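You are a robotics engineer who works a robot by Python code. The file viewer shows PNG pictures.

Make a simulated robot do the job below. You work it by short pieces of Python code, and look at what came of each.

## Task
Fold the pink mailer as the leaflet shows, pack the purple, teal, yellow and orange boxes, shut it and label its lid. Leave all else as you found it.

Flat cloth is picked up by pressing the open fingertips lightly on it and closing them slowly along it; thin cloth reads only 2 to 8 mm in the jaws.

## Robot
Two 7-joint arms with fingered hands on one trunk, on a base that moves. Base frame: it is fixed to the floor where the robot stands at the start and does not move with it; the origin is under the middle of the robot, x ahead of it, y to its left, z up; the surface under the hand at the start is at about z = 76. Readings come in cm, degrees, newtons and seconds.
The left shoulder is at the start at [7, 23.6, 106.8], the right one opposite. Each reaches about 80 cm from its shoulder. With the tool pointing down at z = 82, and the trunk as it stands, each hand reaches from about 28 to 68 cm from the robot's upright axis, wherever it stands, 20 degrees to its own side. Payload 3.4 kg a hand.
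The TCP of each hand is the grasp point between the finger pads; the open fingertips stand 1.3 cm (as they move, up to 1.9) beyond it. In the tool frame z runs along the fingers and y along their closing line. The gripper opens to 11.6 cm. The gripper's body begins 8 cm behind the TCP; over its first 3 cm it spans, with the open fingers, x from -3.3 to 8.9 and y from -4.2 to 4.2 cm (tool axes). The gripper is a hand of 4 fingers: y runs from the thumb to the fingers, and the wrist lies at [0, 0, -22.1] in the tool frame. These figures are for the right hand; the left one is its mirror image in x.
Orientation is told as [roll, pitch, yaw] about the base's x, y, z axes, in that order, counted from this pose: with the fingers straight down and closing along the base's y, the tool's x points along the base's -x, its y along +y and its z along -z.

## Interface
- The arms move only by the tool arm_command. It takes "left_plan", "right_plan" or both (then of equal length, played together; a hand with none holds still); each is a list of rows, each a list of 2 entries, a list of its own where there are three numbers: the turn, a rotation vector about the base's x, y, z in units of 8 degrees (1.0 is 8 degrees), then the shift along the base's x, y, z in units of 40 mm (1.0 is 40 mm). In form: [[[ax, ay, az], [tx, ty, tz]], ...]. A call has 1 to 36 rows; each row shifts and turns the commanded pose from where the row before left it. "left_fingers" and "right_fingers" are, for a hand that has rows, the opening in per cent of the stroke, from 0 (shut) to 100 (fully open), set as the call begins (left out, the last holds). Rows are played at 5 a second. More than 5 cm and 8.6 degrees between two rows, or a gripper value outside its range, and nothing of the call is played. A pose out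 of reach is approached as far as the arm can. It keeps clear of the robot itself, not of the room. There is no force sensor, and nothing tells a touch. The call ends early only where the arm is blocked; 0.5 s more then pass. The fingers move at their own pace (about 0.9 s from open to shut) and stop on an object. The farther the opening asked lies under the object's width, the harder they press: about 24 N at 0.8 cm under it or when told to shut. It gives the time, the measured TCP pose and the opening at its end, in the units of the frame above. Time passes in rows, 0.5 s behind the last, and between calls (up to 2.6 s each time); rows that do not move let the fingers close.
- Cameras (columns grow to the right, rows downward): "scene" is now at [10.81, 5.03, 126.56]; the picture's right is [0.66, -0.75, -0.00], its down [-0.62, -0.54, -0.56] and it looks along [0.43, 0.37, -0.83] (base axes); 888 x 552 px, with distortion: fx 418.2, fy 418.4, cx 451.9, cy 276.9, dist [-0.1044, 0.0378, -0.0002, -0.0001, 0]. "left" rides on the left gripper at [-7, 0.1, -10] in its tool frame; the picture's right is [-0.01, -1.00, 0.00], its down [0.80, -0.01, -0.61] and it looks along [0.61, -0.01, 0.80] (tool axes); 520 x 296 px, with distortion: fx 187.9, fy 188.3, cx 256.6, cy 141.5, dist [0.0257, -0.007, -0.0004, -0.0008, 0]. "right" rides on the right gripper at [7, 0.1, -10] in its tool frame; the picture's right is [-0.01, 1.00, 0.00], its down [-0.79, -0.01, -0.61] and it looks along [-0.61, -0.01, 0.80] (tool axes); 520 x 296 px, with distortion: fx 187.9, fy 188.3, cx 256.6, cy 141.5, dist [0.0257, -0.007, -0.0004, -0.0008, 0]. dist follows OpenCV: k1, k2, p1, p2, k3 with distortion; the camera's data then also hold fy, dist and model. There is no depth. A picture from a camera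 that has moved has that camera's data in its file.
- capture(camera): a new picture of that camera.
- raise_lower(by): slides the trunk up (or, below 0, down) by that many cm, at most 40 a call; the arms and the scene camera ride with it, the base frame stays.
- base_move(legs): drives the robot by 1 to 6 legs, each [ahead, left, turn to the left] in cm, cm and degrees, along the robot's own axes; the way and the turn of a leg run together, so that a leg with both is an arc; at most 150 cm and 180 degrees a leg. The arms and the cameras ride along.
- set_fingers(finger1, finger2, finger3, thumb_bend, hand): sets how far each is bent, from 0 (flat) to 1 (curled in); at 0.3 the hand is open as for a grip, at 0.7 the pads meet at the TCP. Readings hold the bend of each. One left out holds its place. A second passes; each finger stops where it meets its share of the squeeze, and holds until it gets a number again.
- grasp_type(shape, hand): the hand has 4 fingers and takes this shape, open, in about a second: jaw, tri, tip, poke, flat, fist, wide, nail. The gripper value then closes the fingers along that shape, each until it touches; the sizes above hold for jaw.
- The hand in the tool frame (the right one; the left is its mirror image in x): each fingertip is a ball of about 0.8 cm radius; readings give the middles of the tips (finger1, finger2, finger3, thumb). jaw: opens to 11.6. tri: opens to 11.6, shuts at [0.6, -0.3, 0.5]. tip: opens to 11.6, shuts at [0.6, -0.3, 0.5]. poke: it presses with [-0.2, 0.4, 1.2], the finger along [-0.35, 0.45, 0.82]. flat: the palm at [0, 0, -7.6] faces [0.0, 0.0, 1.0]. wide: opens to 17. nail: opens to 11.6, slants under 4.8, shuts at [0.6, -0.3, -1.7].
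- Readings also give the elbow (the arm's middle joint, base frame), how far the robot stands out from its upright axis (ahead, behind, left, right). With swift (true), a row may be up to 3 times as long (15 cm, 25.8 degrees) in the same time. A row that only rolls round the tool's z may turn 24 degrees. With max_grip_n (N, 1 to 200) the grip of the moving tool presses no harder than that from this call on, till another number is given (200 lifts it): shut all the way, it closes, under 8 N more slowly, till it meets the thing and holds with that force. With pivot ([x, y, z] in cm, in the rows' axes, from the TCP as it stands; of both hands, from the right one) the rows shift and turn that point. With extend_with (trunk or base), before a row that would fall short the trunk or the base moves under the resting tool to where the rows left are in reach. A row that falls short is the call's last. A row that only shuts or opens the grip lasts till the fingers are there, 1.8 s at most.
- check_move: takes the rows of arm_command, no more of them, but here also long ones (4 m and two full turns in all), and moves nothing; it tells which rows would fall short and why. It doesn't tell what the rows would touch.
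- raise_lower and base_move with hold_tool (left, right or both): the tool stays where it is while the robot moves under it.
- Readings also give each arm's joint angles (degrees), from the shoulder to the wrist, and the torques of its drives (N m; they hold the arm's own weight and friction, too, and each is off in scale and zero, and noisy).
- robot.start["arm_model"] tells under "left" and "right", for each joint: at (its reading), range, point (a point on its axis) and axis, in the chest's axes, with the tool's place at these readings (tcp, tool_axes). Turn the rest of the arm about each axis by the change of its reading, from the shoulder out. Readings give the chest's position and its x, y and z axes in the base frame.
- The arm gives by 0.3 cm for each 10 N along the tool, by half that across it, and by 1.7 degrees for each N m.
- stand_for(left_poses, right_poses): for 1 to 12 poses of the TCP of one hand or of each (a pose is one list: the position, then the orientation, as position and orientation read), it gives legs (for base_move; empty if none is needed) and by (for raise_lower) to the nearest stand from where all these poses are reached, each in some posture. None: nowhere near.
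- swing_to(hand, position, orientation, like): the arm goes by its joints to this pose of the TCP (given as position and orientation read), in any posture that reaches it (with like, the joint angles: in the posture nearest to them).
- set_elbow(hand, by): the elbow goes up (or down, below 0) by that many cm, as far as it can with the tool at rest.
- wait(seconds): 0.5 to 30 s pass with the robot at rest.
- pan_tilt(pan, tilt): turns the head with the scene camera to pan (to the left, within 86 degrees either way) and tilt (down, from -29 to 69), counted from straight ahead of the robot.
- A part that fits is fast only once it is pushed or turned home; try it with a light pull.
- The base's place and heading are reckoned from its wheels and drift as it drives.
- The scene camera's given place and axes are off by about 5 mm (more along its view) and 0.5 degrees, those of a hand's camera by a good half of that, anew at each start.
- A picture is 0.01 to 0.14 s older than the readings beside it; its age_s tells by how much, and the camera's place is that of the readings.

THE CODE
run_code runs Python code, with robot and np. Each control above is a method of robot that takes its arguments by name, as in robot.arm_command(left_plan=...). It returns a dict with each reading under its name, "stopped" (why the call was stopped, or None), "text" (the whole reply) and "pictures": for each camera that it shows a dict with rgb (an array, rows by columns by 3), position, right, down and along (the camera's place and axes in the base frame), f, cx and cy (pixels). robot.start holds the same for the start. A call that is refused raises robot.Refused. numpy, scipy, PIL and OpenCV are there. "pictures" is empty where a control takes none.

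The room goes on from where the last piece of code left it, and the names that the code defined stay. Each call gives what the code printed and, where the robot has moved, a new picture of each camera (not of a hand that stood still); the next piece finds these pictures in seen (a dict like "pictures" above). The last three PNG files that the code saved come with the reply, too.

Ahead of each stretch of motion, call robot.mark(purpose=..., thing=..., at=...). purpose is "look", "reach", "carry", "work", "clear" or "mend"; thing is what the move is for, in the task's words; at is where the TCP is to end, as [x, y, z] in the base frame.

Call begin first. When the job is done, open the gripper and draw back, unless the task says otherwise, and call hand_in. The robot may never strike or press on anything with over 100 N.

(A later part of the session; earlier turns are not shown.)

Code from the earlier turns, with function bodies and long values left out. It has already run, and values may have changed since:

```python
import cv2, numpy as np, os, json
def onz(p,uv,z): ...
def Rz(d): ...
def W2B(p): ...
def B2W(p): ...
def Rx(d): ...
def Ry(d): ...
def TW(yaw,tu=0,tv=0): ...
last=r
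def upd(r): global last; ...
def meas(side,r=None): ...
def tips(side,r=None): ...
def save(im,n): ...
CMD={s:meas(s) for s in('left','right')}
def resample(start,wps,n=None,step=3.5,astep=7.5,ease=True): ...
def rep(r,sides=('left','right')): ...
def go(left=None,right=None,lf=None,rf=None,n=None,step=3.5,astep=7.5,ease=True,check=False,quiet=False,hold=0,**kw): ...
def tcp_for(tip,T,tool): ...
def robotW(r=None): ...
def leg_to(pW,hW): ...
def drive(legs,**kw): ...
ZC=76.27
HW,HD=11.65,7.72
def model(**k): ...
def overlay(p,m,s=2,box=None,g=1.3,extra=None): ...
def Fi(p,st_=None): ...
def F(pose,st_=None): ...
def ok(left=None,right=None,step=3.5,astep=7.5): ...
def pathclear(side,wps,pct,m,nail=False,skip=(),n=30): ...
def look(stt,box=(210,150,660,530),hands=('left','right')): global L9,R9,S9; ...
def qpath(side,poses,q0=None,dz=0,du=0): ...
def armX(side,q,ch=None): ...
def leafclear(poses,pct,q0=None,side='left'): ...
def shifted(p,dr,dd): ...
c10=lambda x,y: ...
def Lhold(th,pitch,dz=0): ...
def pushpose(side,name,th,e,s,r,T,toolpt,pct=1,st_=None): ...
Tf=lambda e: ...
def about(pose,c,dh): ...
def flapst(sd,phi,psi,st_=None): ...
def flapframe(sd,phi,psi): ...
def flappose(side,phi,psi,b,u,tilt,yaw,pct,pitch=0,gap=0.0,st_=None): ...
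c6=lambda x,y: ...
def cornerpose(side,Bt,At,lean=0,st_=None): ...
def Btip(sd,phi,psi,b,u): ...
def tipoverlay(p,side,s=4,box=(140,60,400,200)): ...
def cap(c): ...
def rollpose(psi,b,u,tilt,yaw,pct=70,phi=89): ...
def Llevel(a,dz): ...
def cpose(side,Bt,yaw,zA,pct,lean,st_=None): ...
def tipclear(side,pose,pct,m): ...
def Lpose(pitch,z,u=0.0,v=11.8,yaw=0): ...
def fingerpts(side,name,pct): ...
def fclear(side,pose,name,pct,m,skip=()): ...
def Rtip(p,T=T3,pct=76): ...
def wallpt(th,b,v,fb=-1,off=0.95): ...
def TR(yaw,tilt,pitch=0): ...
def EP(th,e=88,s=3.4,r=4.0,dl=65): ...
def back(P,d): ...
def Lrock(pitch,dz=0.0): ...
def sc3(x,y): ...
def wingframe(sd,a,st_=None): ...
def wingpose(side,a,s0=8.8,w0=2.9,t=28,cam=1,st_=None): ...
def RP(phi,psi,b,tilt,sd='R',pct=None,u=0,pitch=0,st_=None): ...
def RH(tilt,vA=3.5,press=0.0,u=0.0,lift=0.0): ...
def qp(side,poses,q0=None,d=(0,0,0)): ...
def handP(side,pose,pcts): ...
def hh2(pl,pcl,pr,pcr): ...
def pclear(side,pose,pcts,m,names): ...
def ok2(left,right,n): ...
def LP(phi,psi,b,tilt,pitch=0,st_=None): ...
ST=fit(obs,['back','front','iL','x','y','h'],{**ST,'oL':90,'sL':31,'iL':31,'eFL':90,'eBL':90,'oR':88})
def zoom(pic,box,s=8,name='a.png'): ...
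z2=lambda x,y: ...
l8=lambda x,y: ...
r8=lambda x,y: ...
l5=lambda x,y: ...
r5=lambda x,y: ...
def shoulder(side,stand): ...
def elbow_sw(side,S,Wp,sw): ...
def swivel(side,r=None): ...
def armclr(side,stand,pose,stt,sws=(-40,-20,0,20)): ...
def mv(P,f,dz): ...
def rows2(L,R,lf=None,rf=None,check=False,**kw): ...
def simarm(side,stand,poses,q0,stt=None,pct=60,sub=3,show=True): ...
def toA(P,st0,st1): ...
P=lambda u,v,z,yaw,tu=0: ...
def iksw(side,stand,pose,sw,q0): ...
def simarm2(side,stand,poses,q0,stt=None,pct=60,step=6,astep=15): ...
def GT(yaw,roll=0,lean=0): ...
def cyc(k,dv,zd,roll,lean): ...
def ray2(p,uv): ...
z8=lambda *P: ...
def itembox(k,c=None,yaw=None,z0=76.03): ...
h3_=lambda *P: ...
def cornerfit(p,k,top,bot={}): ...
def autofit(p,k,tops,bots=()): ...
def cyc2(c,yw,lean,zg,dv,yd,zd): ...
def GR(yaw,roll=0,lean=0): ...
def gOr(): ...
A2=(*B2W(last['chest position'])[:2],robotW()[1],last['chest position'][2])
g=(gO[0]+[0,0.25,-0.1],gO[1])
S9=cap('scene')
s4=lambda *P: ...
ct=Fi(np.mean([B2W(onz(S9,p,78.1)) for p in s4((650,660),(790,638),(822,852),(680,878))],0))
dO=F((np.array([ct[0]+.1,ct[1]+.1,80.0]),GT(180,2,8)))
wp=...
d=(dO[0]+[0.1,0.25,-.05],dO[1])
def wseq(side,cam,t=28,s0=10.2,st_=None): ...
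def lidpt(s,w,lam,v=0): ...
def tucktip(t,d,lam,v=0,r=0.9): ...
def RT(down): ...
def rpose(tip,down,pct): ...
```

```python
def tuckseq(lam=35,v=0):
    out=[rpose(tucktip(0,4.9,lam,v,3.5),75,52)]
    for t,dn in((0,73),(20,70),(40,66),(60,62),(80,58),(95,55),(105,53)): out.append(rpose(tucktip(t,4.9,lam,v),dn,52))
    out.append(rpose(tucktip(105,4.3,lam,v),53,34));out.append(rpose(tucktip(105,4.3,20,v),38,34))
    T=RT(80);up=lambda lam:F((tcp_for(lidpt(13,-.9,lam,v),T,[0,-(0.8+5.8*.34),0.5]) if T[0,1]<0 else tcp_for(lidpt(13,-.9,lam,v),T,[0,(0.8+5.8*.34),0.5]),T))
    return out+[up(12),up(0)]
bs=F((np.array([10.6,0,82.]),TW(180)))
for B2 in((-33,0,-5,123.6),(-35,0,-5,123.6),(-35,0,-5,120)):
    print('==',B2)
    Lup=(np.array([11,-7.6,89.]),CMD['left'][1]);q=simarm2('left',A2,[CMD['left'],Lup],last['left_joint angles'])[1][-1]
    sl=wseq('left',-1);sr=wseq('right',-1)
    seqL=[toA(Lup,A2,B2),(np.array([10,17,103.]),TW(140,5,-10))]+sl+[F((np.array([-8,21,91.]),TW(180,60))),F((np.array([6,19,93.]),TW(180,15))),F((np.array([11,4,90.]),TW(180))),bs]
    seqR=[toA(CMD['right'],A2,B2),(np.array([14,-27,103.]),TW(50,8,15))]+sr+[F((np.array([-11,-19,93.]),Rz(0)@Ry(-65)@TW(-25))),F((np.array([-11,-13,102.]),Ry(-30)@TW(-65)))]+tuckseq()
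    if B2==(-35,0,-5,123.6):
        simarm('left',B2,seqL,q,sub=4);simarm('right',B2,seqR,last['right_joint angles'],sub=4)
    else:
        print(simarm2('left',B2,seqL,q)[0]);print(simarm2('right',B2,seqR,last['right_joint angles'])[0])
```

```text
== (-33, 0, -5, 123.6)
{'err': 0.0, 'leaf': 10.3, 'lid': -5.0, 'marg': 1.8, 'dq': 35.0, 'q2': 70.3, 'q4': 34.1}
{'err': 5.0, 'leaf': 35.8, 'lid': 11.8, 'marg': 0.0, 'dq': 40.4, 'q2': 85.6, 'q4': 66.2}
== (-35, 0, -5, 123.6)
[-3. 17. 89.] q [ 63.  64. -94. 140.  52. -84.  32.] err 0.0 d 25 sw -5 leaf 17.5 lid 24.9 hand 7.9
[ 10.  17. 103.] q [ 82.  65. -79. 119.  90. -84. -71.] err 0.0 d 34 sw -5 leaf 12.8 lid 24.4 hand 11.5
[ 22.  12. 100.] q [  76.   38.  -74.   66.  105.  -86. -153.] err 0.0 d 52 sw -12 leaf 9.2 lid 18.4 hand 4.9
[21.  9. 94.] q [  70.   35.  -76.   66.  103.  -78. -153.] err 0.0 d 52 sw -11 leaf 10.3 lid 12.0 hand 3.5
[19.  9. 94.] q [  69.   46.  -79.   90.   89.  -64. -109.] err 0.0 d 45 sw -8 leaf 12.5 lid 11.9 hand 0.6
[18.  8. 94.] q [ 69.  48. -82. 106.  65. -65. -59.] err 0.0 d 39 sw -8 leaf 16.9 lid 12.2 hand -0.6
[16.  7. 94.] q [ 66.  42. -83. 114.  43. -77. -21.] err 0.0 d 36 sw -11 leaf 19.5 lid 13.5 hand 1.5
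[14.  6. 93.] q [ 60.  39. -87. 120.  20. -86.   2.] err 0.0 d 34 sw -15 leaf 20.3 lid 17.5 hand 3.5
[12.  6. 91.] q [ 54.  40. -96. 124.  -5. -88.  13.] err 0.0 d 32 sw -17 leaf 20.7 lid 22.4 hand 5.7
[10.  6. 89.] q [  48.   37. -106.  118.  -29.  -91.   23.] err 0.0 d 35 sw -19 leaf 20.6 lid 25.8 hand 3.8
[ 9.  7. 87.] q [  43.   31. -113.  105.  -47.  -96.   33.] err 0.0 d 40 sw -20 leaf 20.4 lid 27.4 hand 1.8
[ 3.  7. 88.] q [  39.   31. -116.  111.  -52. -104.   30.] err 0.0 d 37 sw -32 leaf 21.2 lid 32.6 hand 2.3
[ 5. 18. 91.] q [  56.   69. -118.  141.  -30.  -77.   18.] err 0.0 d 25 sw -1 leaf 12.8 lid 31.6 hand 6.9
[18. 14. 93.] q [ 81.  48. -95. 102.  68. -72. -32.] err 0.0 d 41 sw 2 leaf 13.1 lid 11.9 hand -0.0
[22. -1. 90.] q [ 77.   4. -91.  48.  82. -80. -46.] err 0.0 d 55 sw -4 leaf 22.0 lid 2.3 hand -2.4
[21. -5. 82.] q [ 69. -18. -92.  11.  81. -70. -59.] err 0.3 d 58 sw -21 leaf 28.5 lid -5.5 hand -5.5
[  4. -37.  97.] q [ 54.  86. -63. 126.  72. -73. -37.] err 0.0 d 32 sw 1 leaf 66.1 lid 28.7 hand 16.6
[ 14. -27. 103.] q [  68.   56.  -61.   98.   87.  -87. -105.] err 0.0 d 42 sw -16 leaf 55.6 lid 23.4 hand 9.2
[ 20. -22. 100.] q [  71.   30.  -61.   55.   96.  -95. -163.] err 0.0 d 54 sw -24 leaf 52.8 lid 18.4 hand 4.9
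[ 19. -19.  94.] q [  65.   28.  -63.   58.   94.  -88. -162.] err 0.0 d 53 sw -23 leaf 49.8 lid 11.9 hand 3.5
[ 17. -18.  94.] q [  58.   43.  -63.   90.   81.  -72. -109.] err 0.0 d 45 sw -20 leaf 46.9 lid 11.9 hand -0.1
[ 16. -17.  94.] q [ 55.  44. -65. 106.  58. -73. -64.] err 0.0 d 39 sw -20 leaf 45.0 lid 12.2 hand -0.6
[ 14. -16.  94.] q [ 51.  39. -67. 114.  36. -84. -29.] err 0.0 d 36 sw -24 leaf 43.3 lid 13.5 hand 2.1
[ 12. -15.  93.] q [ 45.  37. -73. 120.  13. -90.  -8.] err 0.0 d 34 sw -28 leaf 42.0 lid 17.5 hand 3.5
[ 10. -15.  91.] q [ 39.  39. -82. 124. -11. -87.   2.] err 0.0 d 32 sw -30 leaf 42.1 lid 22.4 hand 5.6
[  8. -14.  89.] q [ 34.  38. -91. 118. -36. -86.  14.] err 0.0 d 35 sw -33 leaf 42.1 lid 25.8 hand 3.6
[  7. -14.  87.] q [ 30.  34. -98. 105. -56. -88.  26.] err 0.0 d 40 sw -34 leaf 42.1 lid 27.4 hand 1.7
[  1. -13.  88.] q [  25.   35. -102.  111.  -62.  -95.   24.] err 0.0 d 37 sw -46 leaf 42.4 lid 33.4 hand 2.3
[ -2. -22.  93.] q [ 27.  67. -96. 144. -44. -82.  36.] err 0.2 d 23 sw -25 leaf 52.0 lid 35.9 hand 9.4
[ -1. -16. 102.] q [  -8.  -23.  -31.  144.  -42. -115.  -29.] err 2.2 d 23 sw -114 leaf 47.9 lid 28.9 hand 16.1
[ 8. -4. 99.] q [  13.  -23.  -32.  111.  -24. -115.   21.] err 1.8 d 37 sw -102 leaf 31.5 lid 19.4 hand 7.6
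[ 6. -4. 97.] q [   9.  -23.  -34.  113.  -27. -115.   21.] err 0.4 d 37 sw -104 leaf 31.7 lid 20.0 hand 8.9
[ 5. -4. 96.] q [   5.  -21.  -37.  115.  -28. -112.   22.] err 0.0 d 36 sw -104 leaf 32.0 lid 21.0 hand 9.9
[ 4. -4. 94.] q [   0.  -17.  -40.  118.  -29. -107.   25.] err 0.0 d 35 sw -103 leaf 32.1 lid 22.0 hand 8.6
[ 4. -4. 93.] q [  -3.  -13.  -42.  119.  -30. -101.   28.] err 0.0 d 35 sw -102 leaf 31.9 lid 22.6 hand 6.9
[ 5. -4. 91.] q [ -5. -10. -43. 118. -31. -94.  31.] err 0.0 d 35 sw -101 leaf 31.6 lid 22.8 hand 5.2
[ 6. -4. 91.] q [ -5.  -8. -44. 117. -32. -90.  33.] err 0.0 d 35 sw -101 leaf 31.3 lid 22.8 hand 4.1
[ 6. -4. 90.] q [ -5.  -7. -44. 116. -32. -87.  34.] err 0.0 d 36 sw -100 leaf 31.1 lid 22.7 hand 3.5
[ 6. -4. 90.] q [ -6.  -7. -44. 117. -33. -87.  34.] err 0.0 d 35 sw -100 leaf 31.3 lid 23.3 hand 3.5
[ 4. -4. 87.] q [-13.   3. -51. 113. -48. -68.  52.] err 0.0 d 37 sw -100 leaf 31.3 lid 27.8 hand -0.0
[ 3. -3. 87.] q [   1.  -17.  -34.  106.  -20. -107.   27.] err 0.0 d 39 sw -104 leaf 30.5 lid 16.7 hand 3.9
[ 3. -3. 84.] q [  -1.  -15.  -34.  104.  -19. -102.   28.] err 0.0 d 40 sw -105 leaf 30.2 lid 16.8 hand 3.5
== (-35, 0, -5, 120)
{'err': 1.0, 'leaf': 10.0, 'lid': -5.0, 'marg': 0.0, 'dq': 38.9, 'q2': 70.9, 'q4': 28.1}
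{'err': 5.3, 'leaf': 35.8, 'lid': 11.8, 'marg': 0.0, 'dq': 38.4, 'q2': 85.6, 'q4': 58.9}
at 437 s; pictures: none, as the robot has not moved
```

```python
def bsp(lean=28,z=82.0,du=0): 
    T=Rx(-lean)@TW(180);return F((tcp_for([HD+0.12+0.85+du,0,z],T,[-1.9,0,0.5]),T))
S35={**ST,'lid':54,'wL':90,'wR':90}
for B2 in((-34,-3,-5,123.6),(-33,-4,-5,122)):
    print('==',B2)
    q=simarm2('left',A2,[CMD['left'],Lup],last['left_joint angles'])[1][-1]
    seqL=[toA(Lup,A2,B2),(np.array([10,17,103.]),TW(140,5,-10))]+sl
    seqL2=[sl[-1],F((np.array([-6,19,90.]),Rx(-10)@TW(180,55))),F((np.array([6,19,91.]),Rx(-20)@TW(180,15))),F((np.array([13,9,87.]),Rx(-28)@TW(180))),bsp(du=1.2),bsp()]
    seqR=[toA(CMD['right'],A2,B2),(np.array([14,-27,103.]),TW(50,8,15))]+sr
    seqR2=[sr[-1],F((np.array([-6,-19,90.]),Ry(-55)@TW(-20))),F((np.array([-3,-17,99.]),Ry(-20)@TW(-60))),F((np.array([-4,-7,101.]),Ry(-13)@TW(-85)))]+tuckseq()
    r_,qs=simarm2('left',B2,seqL,q);print(r_);simarm('left',B2,seqL2,qs[-1],S35,pct=10,sub=5)
    r_,qs=simarm2('right',B2,seqR,last['right_joint angles']);print(r_);simarm('right',B2,seqR2,qs[-1],S35,pct=40,sub=5)
```

```text
== (-34, -3, -5, 123.6)
{'err': 0.0, 'leaf': 10.8, 'lid': 11.9, 'marg': 3.7, 'dq': 27.0, 'q2': 73.9, 'q4': 70.7}
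[ 3.  7. 88.] q [  34.   39. -114.  114.  -58. -101.   30.] err 0.0 d 36 sw -37 leaf 22.5 lid 16.0 hand 1.5
[ 7. 15. 90.] q [  53.   77. -110.  140.  -26.  -61.   24.] err 0.0 d 25 sw 7 leaf 15.0 lid 14.8 hand 4.6
[18. 14. 91.] q [ 78.  62. -97. 102.  86. -49. -48.] err 0.0 d 41 sw 6 leaf 8.9 lid 19.2 hand 6.9
[25.  4. 87.] q [ 71.  28. -90.  55. 109. -62. -72.] err 0.0 d 54 sw -1 leaf 11.4 lid 18.3 hand 3.6
[23. -5. 82.] q [ 67.  14. -92.  47. 106. -56. -68.] err 0.0 d 55 sw -2 leaf 16.9 lid 12.3 hand 1.3
[21. -5. 82.] q [ 67.  17. -93.  54. 105. -54. -64.] err 0.0 d 54 sw -2 leaf 16.4 lid 11.6 hand 0.1
{'err': 0.0, 'leaf': 45.3, 'lid': 11.8, 'marg': 14.3, 'dq': 24.0, 'q2': 85.6, 'q4': 63.3}
[  1. -13.  88.] q [  28.   29. -107.  109.  -59. -101.   23.] err 0.0 d 38 sw -48 leaf 42.6 lid 16.0 hand 1.7
[  3. -23.  90.] q [ 37.  58. -93. 138. -21. -81.  25.] err 0.0 d 26 sw -22 leaf 51.4 lid 13.6 hand 3.5
[  6. -21.  99.] q [  48.   45.  -56.  131.   49. -103.   38.] err 0.0 d 29 sw -27 leaf 49.4 lid 20.3 hand 6.7
[  6. -11. 101.] q [  55.   20.  -60.  117.   51. -115.   71.] err 0.0 d 35 sw -36 leaf 38.7 lid 19.3 hand 4.4
[ 8. -4. 99.] q [  56.    8.  -66.  106.   44. -112.   77.] err 0.0 d 40 sw -38 leaf 31.5 lid 15.6 hand 3.3
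[ 6. -4. 97.] q [  54.   10.  -69.  109.   40. -110.   80.] err 0.0 d 38 sw -37 leaf 31.7 lid 14.4 hand 0.7
[ 5. -4. 96.] q [  52.   11.  -73.  112.   36. -109.   83.] err 0.0 d 37 sw -37 leaf 32.0 lid 13.7 hand -0.7
[ 4. -4. 94.] q [  51.   12.  -77.  115.   30. -107.   85.] err 0.0 d 36 sw -36 leaf 32.1 lid 12.9 hand 0.2
[ 4. -4. 93.] q [  50.   13.  -81.  115.   25. -105.   87.] err 0.0 d 36 sw -35 leaf 31.9 lid 12.0 hand 1.2
[ 5. -4. 91.] q [  50.   14.  -85.  115.   19. -102.   89.] err 0.0 d 36 sw -34 leaf 31.6 lid 11.0 hand 0.8
[ 6. -4. 91.] q [  50.   14.  -87.  114.   16. -100.   90.] err 0.0 d 37 sw -33 leaf 31.3 lid 10.0 hand 0.4
[ 6. -4. 90.] q [ 50.  14. -88. 113.  13. -99.  90.] err 0.0 d 37 sw -32 leaf 31.1 lid 9.3 hand -0.1
[ 6. -4. 90.] q [  49.   14.  -89.  113.   13. -100.   91.] err 0.0 d 37 sw -32 leaf 31.3 lid 9.6 hand 0.4
[ 4. -4. 87.] q [  46.   13. -103.  110.   -8.  -99.  101.] err 0.0 d 38 sw -32 leaf 31.3 lid 9.4 hand -0.6
[ 3. -3. 87.] q [ 46.  12. -77. 103.  39. -99.  81.] err 0.0 d 40 sw -37 leaf 30.5 lid 7.8 hand -0.9
[ 3. -3. 84.] q [ 44.  13. -79. 101.  36. -95.  81.] err 0.0 d 41 sw -38 leaf 30.2 lid 5.3 hand -1.3
== (-33, -4, -5, 122)
{'err': 0.0, 'leaf': 10.4, 'lid': 11.9, 'marg': 2.9, 'dq': 28.1, 'q2': 76.5, 'q4': 75.6}
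[ 3.  7. 88.] q [  35.   42. -115.  119.  -60. -103.   28.] err 0.0 d 34 sw -39 leaf 21.3 lid 16.0 hand 1.5
[ 7. 15. 90.] q [  53.   82. -111.  144.  -27.  -59.   23.] err 0.1 d 23 sw 8 leaf 15.0 lid 14.8 hand 4.6
[18. 14. 91.] q [ 78.  66. -95. 106.  86. -51. -48.] err 0.0 d 39 sw 5 leaf 8.9 lid 19.2 hand 6.9
[25.  4. 87.] q [ 72.  33. -89.  63. 108. -63. -69.] err 0.0 d 52 sw -1 leaf 10.7 lid 18.3 hand 3.6
[23. -5. 82.] q [ 69.  20. -92.  57. 104. -56. -63.] err 0.0 d 53 sw -2 leaf 15.5 lid 12.3 hand 1.3
[21. -5. 82.] q [ 69.  23. -93.  62. 103. -54. -60.] err 0.0 d 52 sw -1 leaf 15.2 lid 11.6 hand 0.1
{'err': 0.0, 'leaf': 45.3, 'lid': 11.8, 'marg': 8.9, 'dq': 23.7, 'q2': 85.6, 'q4': 68.7}
[  1. -13.  88.] q [  32.   26. -111.  112.  -57. -106.   21.] err 0.0 d 37 sw -47 leaf 42.6 lid 16.0 hand 1.7
[  3. -23.  90.] q [ 41.  57. -97. 141. -20. -86.  25.] err 0.0 d 25 sw -24 leaf 51.4 lid 13.6 hand 3.5
[  6. -21.  99.] q [  50.   43.  -56.  133.   51. -107.   41.] err 0.0 d 28 sw -28 leaf 49.4 lid 20.3 hand 6.7
[  6. -11. 101.] q [  60.   20.  -62.  118.   57. -115.   76.] err 0.0 d 35 sw -32 leaf 38.7 lid 19.5 hand 4.4
[ 8. -4. 99.] q [  61.    7.  -68.  106.   49. -112.   82.] err 0.0 d 39 sw -33 leaf 31.5 lid 15.8 hand 3.3
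[ 6. -4. 97.] q [  59.    9.  -72.  110.   45. -110.   85.] err 0.0 d 38 sw -33 leaf 31.7 lid 14.5 hand 0.7
[ 5. -4. 96.] q [  57.    9.  -75.  113.   41. -110.   88.] err 0.0 d 37 sw -32 leaf 32.0 lid 13.6 hand -0.7
[ 4. -4. 94.] q [  56.   10.  -80.  116.   36. -108.   90.] err 0.0 d 36 sw -31 leaf 32.1 lid 12.7 hand 0.2
[ 4. -4. 93.] q [  56.   11.  -84.  116.   30. -106.   92.] err 0.0 d 35 sw -30 leaf 31.9 lid 11.7 hand 1.2
[ 5. -4. 91.] q [  56.   11.  -88.  116.   25. -104.   94.] err 0.0 d 36 sw -29 leaf 31.6 lid 10.6 hand 0.8
[ 6. -4. 91.] q [  56.   12.  -90.  115.   21. -102.   95.] err 0.0 d 36 sw -28 leaf 31.3 lid 9.9 hand 0.4
[ 6. -4. 90.] q [  56.   12.  -92.  114.   19. -101.   95.] err 0.0 d 36 sw -27 leaf 31.1 lid 9.3 hand -0.1
[ 6. -4. 90.] q [  55.   12.  -92.  115.   18. -102.   96.] err 0.0 d 36 sw -27 leaf 31.3 lid 9.5 hand 0.4
[ 4. -4. 87.] q [  53.    9. -107.  111.   -2. -103.  106.] err 0.0 d 37 sw -26 leaf 31.3 lid 8.4 hand -0.6
[ 3. -3. 87.] q [ 51.  11. -81. 105.  43. -99.  86.] err 0.0 d 40 sw -33 leaf 30.5 lid 7.8 hand -0.9
[ 3. -3. 84.] q [ 49.  12. -83. 103.  41. -96.  86.] err 0.0 d 40 sw -33 leaf 30.2 lid 5.3 hand -1.3
at 437 s; pictures: none, as the robot has not moved
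```

```python
B2=(-34,-3,-5,123.6)
Lup=(np.array([11.0,-7.6,89.]),CMD['left'][1])
robot.mark(purpose='clear',thing='orange box',at=W2B(Lup[0]).tolist())
if ok(left=[Lup]):
    r=go(left=[Lup],step=3.5)
    robot.mark(purpose='reach',thing='lid wings of the pink mailer',at=W2B(sl[1][0]).tolist())
    r=drive([leg_to(B2[:2],B2[2])]);print(r['stopped'],robotW(),B2W(r['chest position']))
    r=upd(robot.pan_tilt(pan=0,tilt=52));rep(last)
    CMD['left']=meas('left');CMD['right']=meas('right')
bx=(300,160);S9=cap('scene');save(overlay(S9,model(**ST),4,(300,160,620,440)),'a.png')
```

```text
left pos [11.14 -7.5  88.82] err [ 0.14  0.1  -0.18] aerr 0.1 open 4.48 bend [0.55, 0.55, 0.55, 0.54] 
   q [64.9, 65.3, -95.0, 141.5, 53.4, -83.8, 32.4] tq [8.47, 1.25, 3.76, 3.52, -0.02, -0.12, -0.02] elbow [ 24.  19. 117.]
None (array([-34.31,  -3.41]), -6.0000000000000036) [-34.    -3.32 122.9 ]
left pos [-1.62 13.47 88.88] err [-0.12  0.52 -0.12] aerr 0.1 open 4.48 bend [0.55, 0.55, 0.55, 0.54] 
   q [64.9, 65.2, -95.0, 141.5, 53.5, -83.9, 32.4] tq [8.01, 1.62, 3.61, 3.25, -0.09, -0.08, -0.05] elbow [-10.  42. 117.]
right pos [  4.2  -41.06  96.8 ] err [ 0.02  0.34 -0.07] aerr 0.3 open 5.69 bend [0.51, 0.5, 0.5, 0.49] 
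   q [54.3, 86.3, -62.5, 126.3, 73.5, -73.5, -37.6] tq [6.07, 4.39, 5.55, 0.54, -0.05, 0.14, -0.03] elbow [-29. -55. 121.]
at 442 s; pictures: scene, right, left, a.png
```

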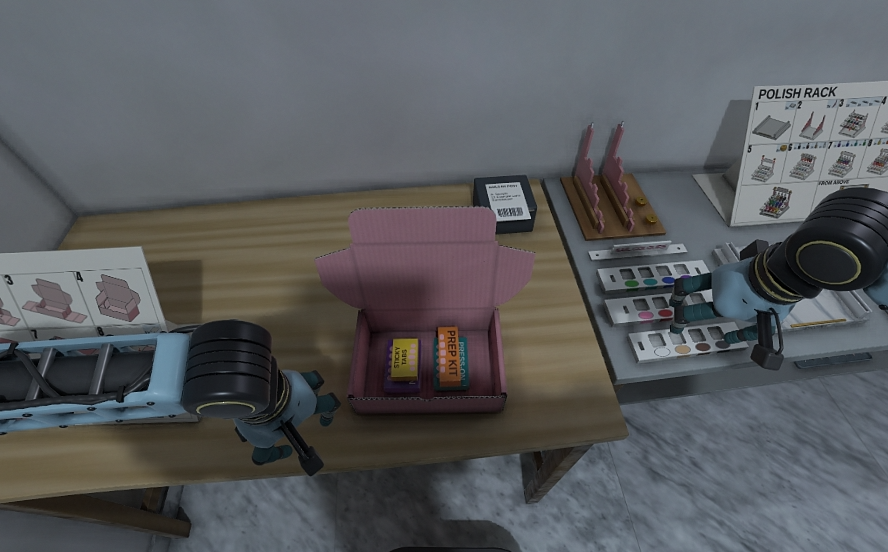

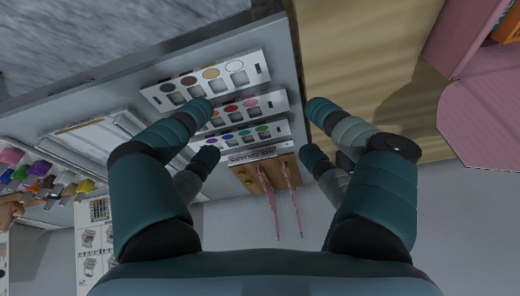

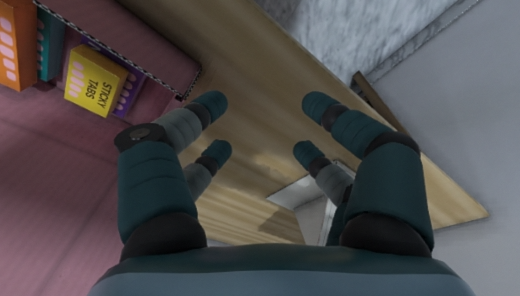

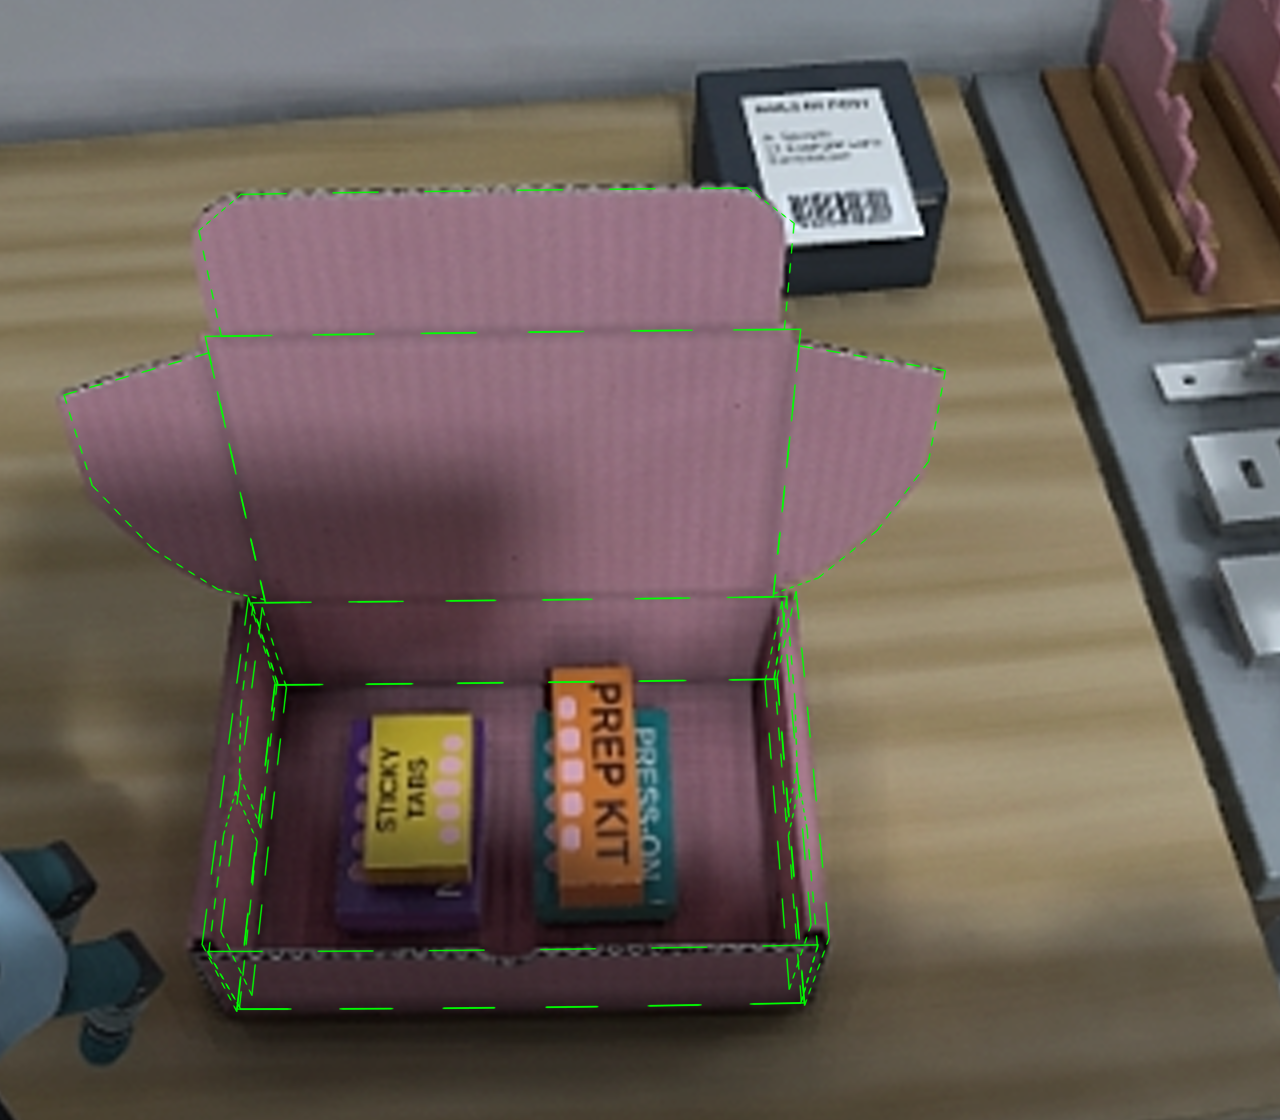

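```python
ST.update(y=-3.85,lid=-8.5,wL=0)
B2=(*B2W(last['chest position'])[:2],robotW()[1],last['chest position'][2])
sl=wseq('left',-1);sr=wseq('right',-1)
wl=[(np.array([9,15,100.]),TW(145,5,-10)),back(sl[1],8.5),back(sl[1],6)];wr=[(np.array([13,-29,103.]),TW(45,8,15)),back(sr[1],8.5),back(sr[1],6)]
print(simarm2('left',B2,[CMD['left']]+wl+sl[1:],last['left_joint angles'])[0],simarm2('right',B2,[CMD['right']]+wr+sr[1:],last['right_joint angles'])[0])
print(pathclear('left',wl,35,model(**ST)),pathclear('right',wr,45,model(**ST)),leafclear(resample(CMD['left'],wl,12),35))
n=max(resample(CMD['left'],wl,None,4,8),resample(CMD['right'],wr,None,4,8));print(n)
robot.mark(purpose='reach',thing='lid wings of the pink mailer',at=W2B(sr[1][0]).tolist())
if ok2(wl,wr,n): r=go(left=wl,right=wr,lf=32,rf=32,n=n)
look(ST,box=(280,100,680,440))
```

```text
{'err': 0.0, 'leaf': 10.7, 'lid': 11.9, 'marg': 2.7, 'dq': 27.7, 'q2': 73.5, 'q4': 69.3} {'err': 0.0, 'leaf': 45.2, 'lid': 11.8, 'marg': 13.3, 'dq': 24.1, 'q2': 85.4, 'q4': 60.1}
{} {} (8.0, 0.0)
19
every row is in reach
left pos [21.7  12.2  98.99] err [-0.2   0.15  0.  ] aerr 0.5 open 3.76 bend [0.57, 0.57, 0.57, 0.57] 
   q [77.8, 46.6, -78.4, 72.0, 109.7, -84.2, -153.9] tq [14.86, 1.33, 4.93, 1.6, 0.26, 0.08, -0.02] elbow [ -3.  35. 119.]
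right pos [ 19.76 -21.4   98.81] err [-0.    0.04 -0.08] aerr 0.0 open 3.64 bend [0.58, 0.57, 0.57, 0.58] 
   q [70.0, 28.0, -61.0, 61.3, 94.8, -93.7, -156.7] tq [14.48, 0.48, 4.9, 2.05, 0.45, 0.07, -0.04] elbow [ -7. -40. 115.]
at 447 s; pictures: scene, right, left, a.png, b.png
```

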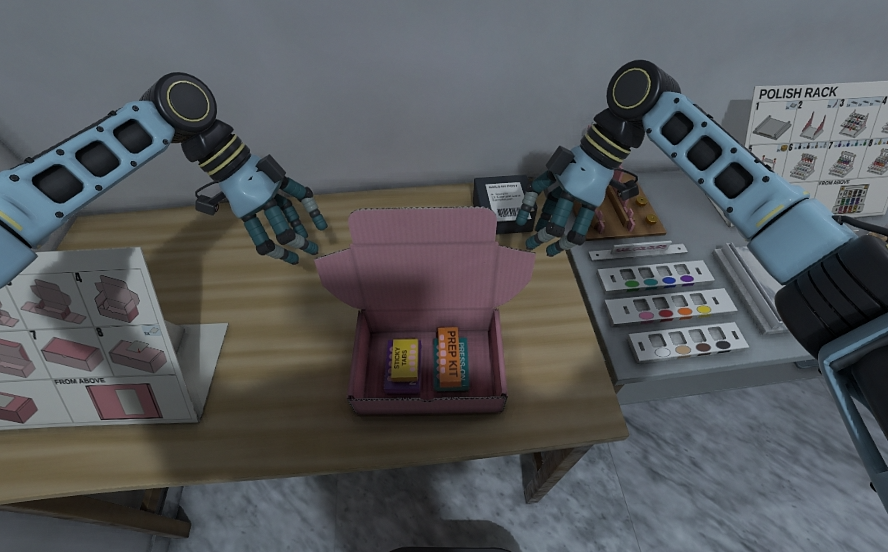

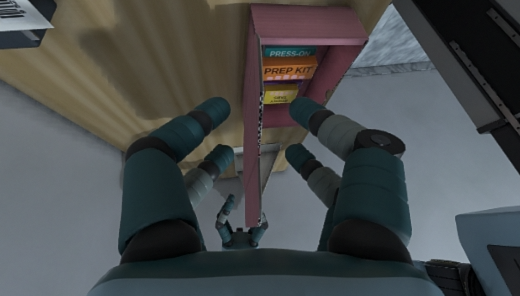

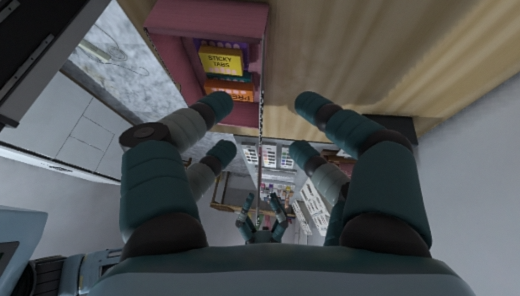

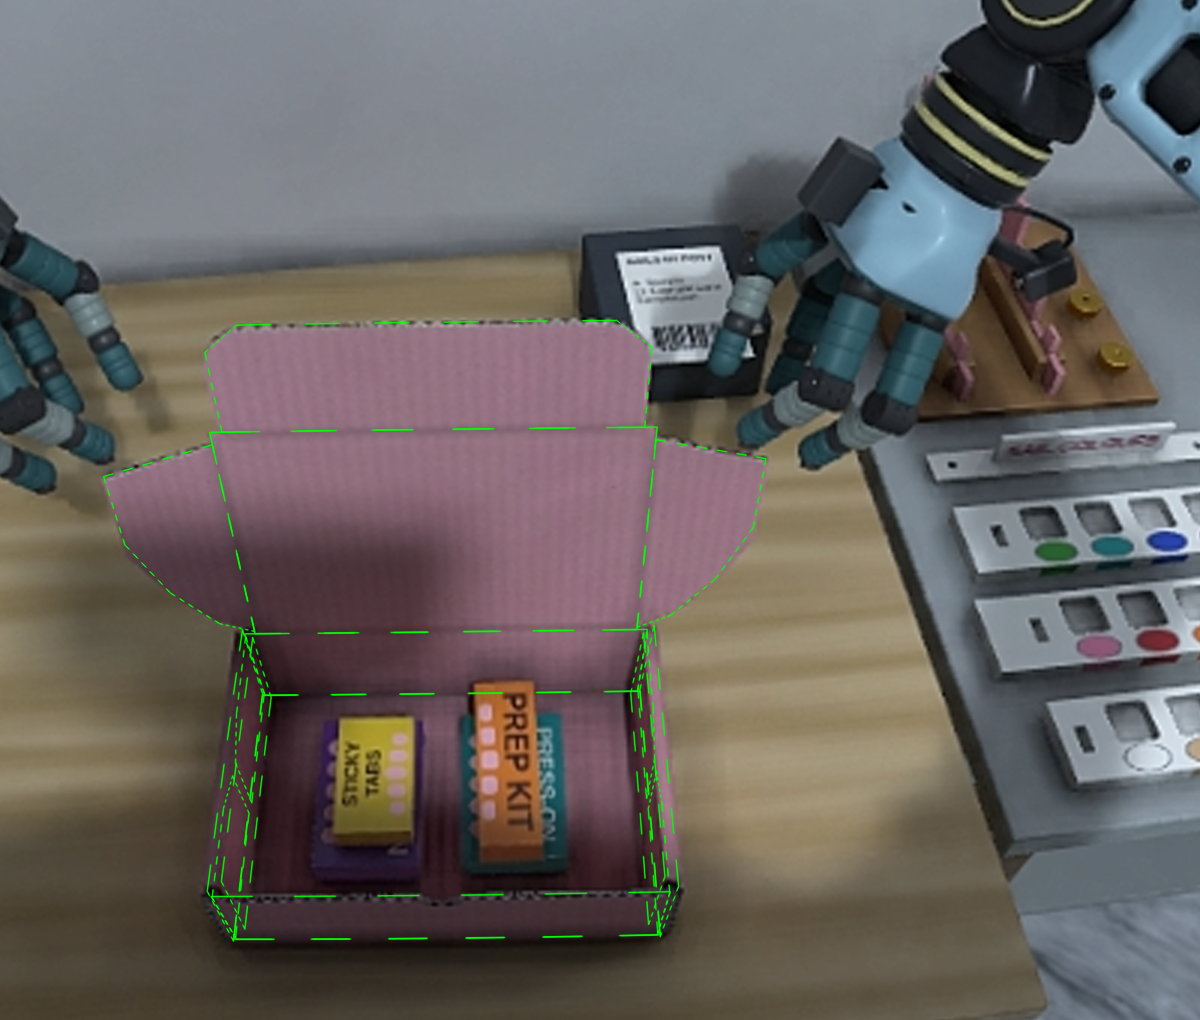

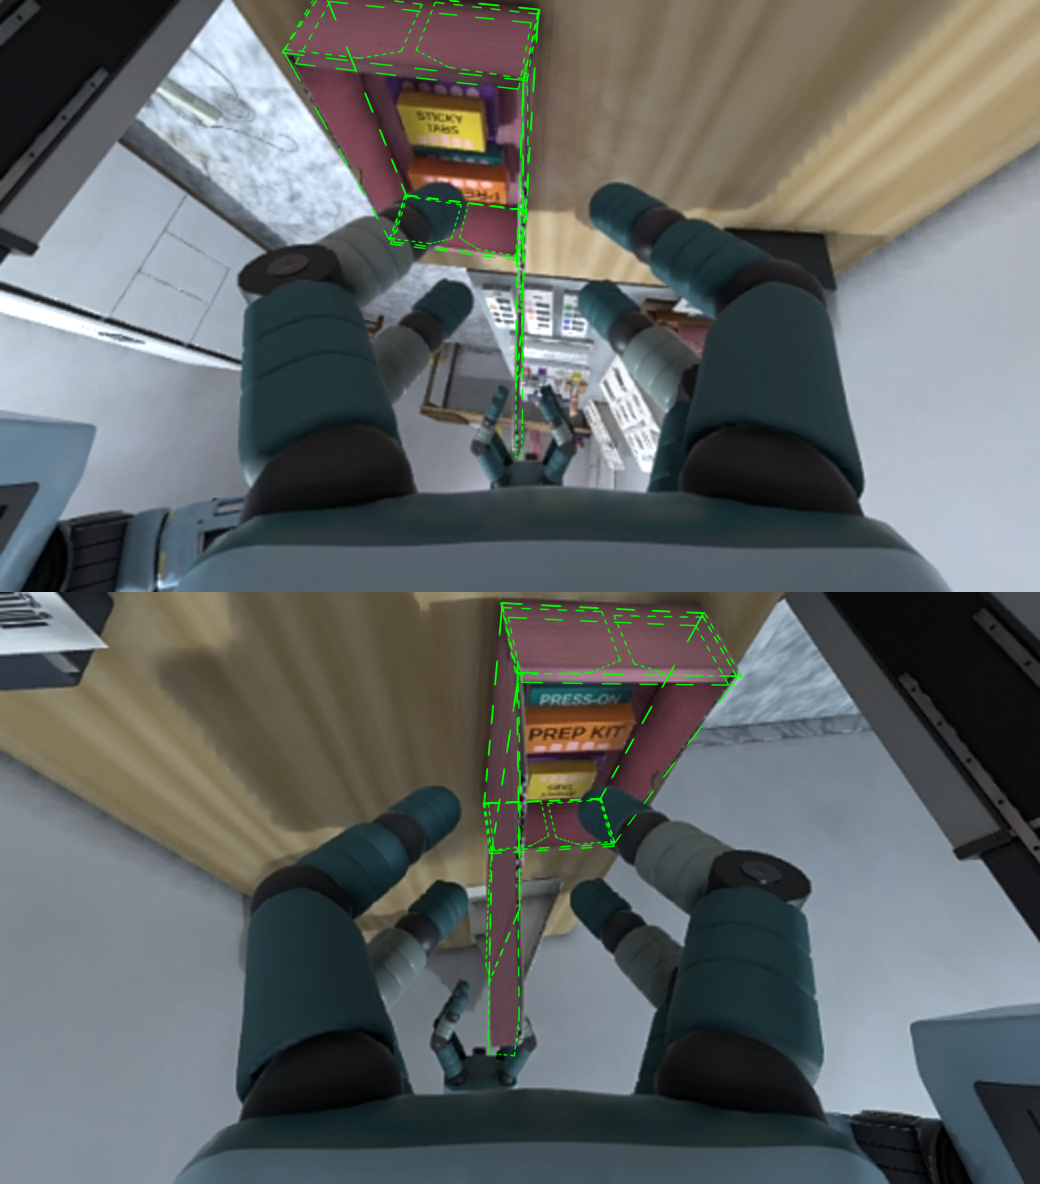

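```python
if ok2([sl[1]],[sr[1]],3):
    r=go(left=[sl[1]],right=[sr[1]],n=3)
    RB=r
    r=go(left=[],right=[],n=3,lf=0,rf=0,max_grip_n=12)
print(Fi(tips('left')).round(2),Fi(tips('right')).round(2))
look(ST,box=(280,100,680,440))
```

```text
every row is in reach
left pos [20.99  9.29 93.66] err [ 0.01 -0.02 -0.07] aerr 0.5 open 3.76 bend [0.57, 0.57, 0.57, 0.57] 
   q [72.0, 43.5, -79.2, 72.4, 106.8, -77.7, -153.3] tq [14.86, 1.63, 4.83, 2.0, 0.25, 0.09, -0.02] elbow [ -2.  34. 117.]
right pos [ 18.92 -18.65  93.51] err [-0.03 -0.08 -0.17] aerr 0.0 open 3.64 bend [0.58, 0.57, 0.57, 0.58] 
   q [64.4, 25.9, -62.4, 62.5, 91.9, -87.8, -156.4] tq [13.15, 0.73, 4.99, 2.41, 0.38, 0.15, 0.02] elbow [ -7. -40. 113.]
left pos [20.99  9.27 93.64] err [ 0.02 -0.04 -0.09] aerr 0.6 open 0.27 bend [0.7, 0.7, 0.72, 0.72] 
   q [72.0, 43.5, -79.2, 72.4, 106.8, -77.6, -153.2] tq [15.58, 1.35, 4.91, 1.27, 0.18, -0.08, -0.1] elbow [ -2.  34. 117.]
right pos [ 18.97 -18.66  93.51] err [ 0.02 -0.09 -0.17] aerr 0.0 open 0.0 bend [0.69, 0.71, 0.71, 0.7] 
   q [64.4, 25.9, -62.3, 62.4, 91.9, -87.7, -156.5] tq [14.93, 0.65, 5.26, 1.77, 0.15, -0.02, -0.03] elbow [ -7. -40. 113.]
[[ 7.97 15.46 92.54]
 [ 8.13 12.15 94.41]
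 [ 9.66 12.13 94.24]
 [ 9.39 15.4  92.35]] [[  8.45 -15.57  92.4 ]
 [  8.51 -12.28  94.1 ]
 [  9.9  -12.07  93.97]
 [  9.83 -15.42  92.22]]
at 451 s; pictures: scene, right, left, a.png, b.png
```

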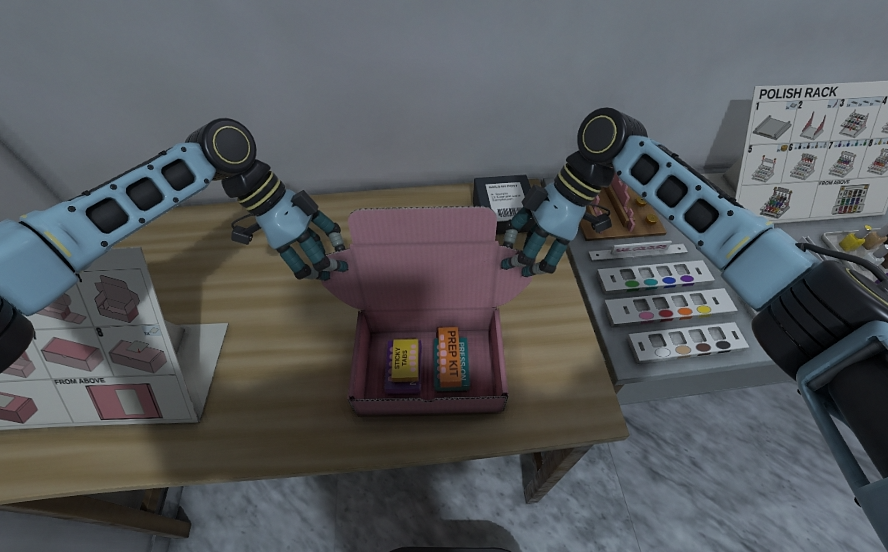

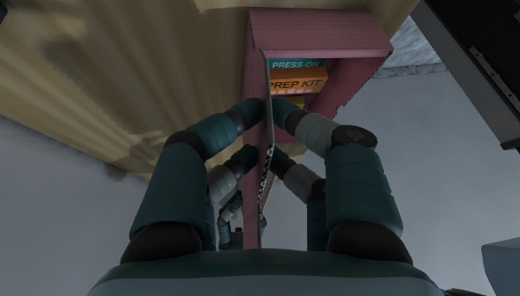

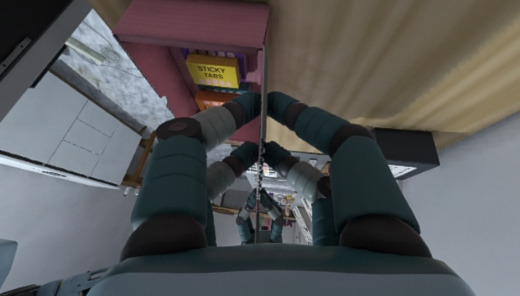

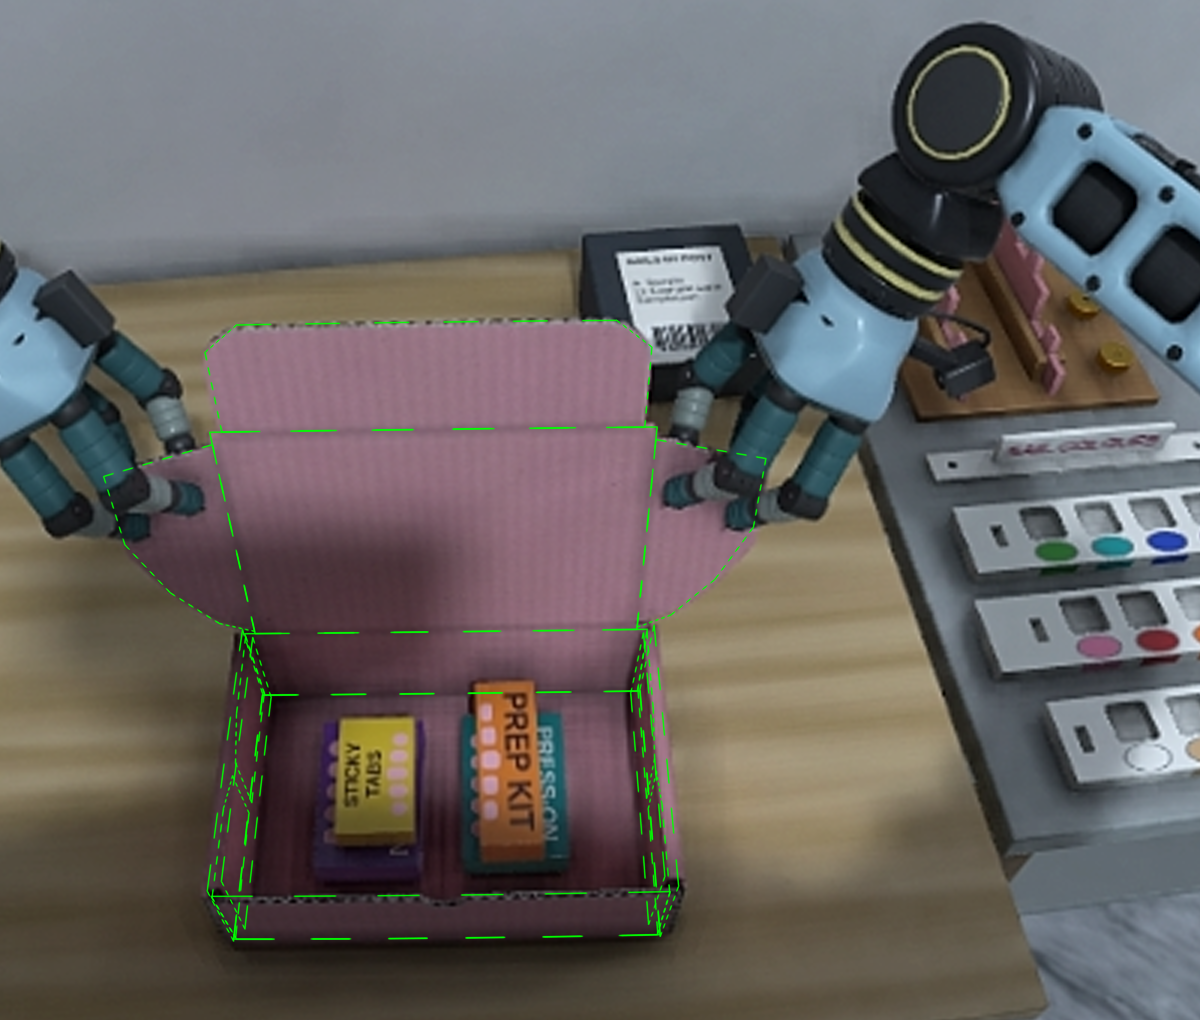

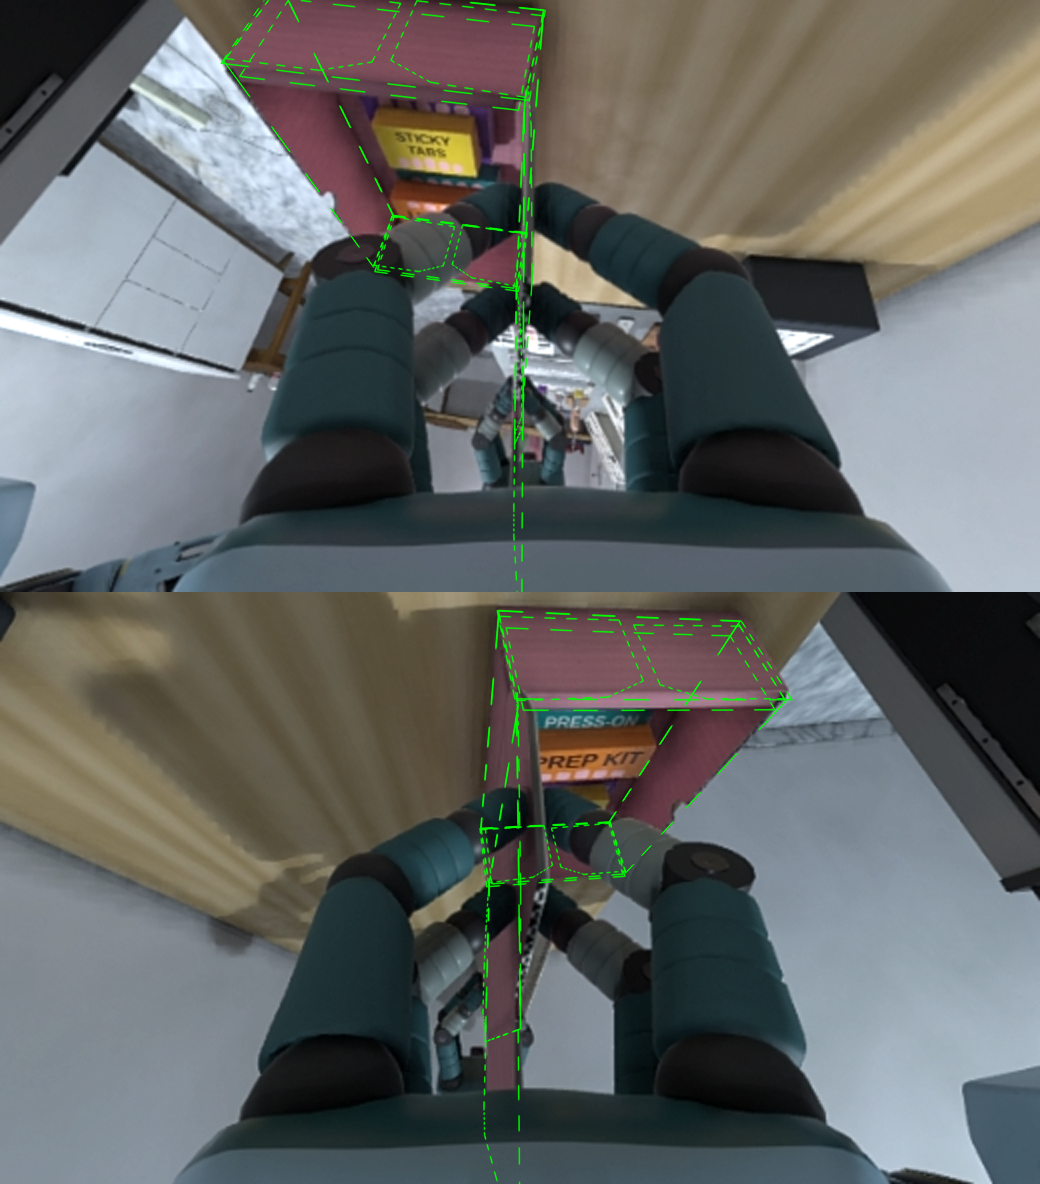

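```python
def wrows(path):
    L=[wingpose('left',a,10.2,2.9,28,-1,{**ST,'lid':l}) for a,l in path]
    R=[wingpose('right',a-7.7*max(0,1-a/70),10.2,2.9,28,-1,{**ST,'lid':l}) for a,l in path];return L,R
path=[(4,-8.5)]+[(a,-8.5) for a in np.arange(11,82,7)]+[(87.5,-6.5),(93,-2.5),(97,3),(98,8)]
L_,R_=wrows(path)
print(simarm2('left',B2,[CMD['left']]+L_,last['left_joint angles'])[0],simarm2('right',B2,[CMD['right']]+R_,last['right_joint angles'])[0])
robot.mark(purpose='work',thing='lid wings of the pink mailer',at=W2B(R_[-1][0]).tolist())
r=rows2(L_,R_)
ST.update(lid=8,wL=98,wR=98)
look(ST,box=(280,100,680,440))
```

```text
{'err': 0.0, 'leaf': 10.3, 'lid': 11.1, 'marg': 17.7, 'dq': 21.8, 'q2': 56.1, 'q4': 71.5} {'err': 0.0, 'leaf': 44.3, 'lid': 11.2, 'marg': 15.2, 'dq': 20.7, 'q2': 38.1, 'q4': 60.7}
left pos [14.62  6.3  93.19] err [-0.02 -0.03 -0.02] aerr 0.5 open 0.28 bend [0.71, 0.7, 0.72, 0.71] 
   q [70.9, 47.8, -94.1, 125.7, 31.4, -82.3, 3.5] tq [11.55, 0.69, 4.55, 2.75, -0.32, 0.14, 0.01] elbow [ -4.  36. 116.]
right pos [ 12.74 -14.41  93.41] err [-0.08  0.13  0.2 ] aerr 0.5 open 0.0 bend [0.69, 0.71, 0.71, 0.7] 
   q [55.1, 29.6, -78.4, 116.8, 23.1, -94.3, -4.4] tq [11.33, -1.47, 6.26, 2.95, -0.75, 0.17, 0.07] elbow [-10. -41. 109.]
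at 456 s; pictures: scene, right, left, a.png, b.png
```

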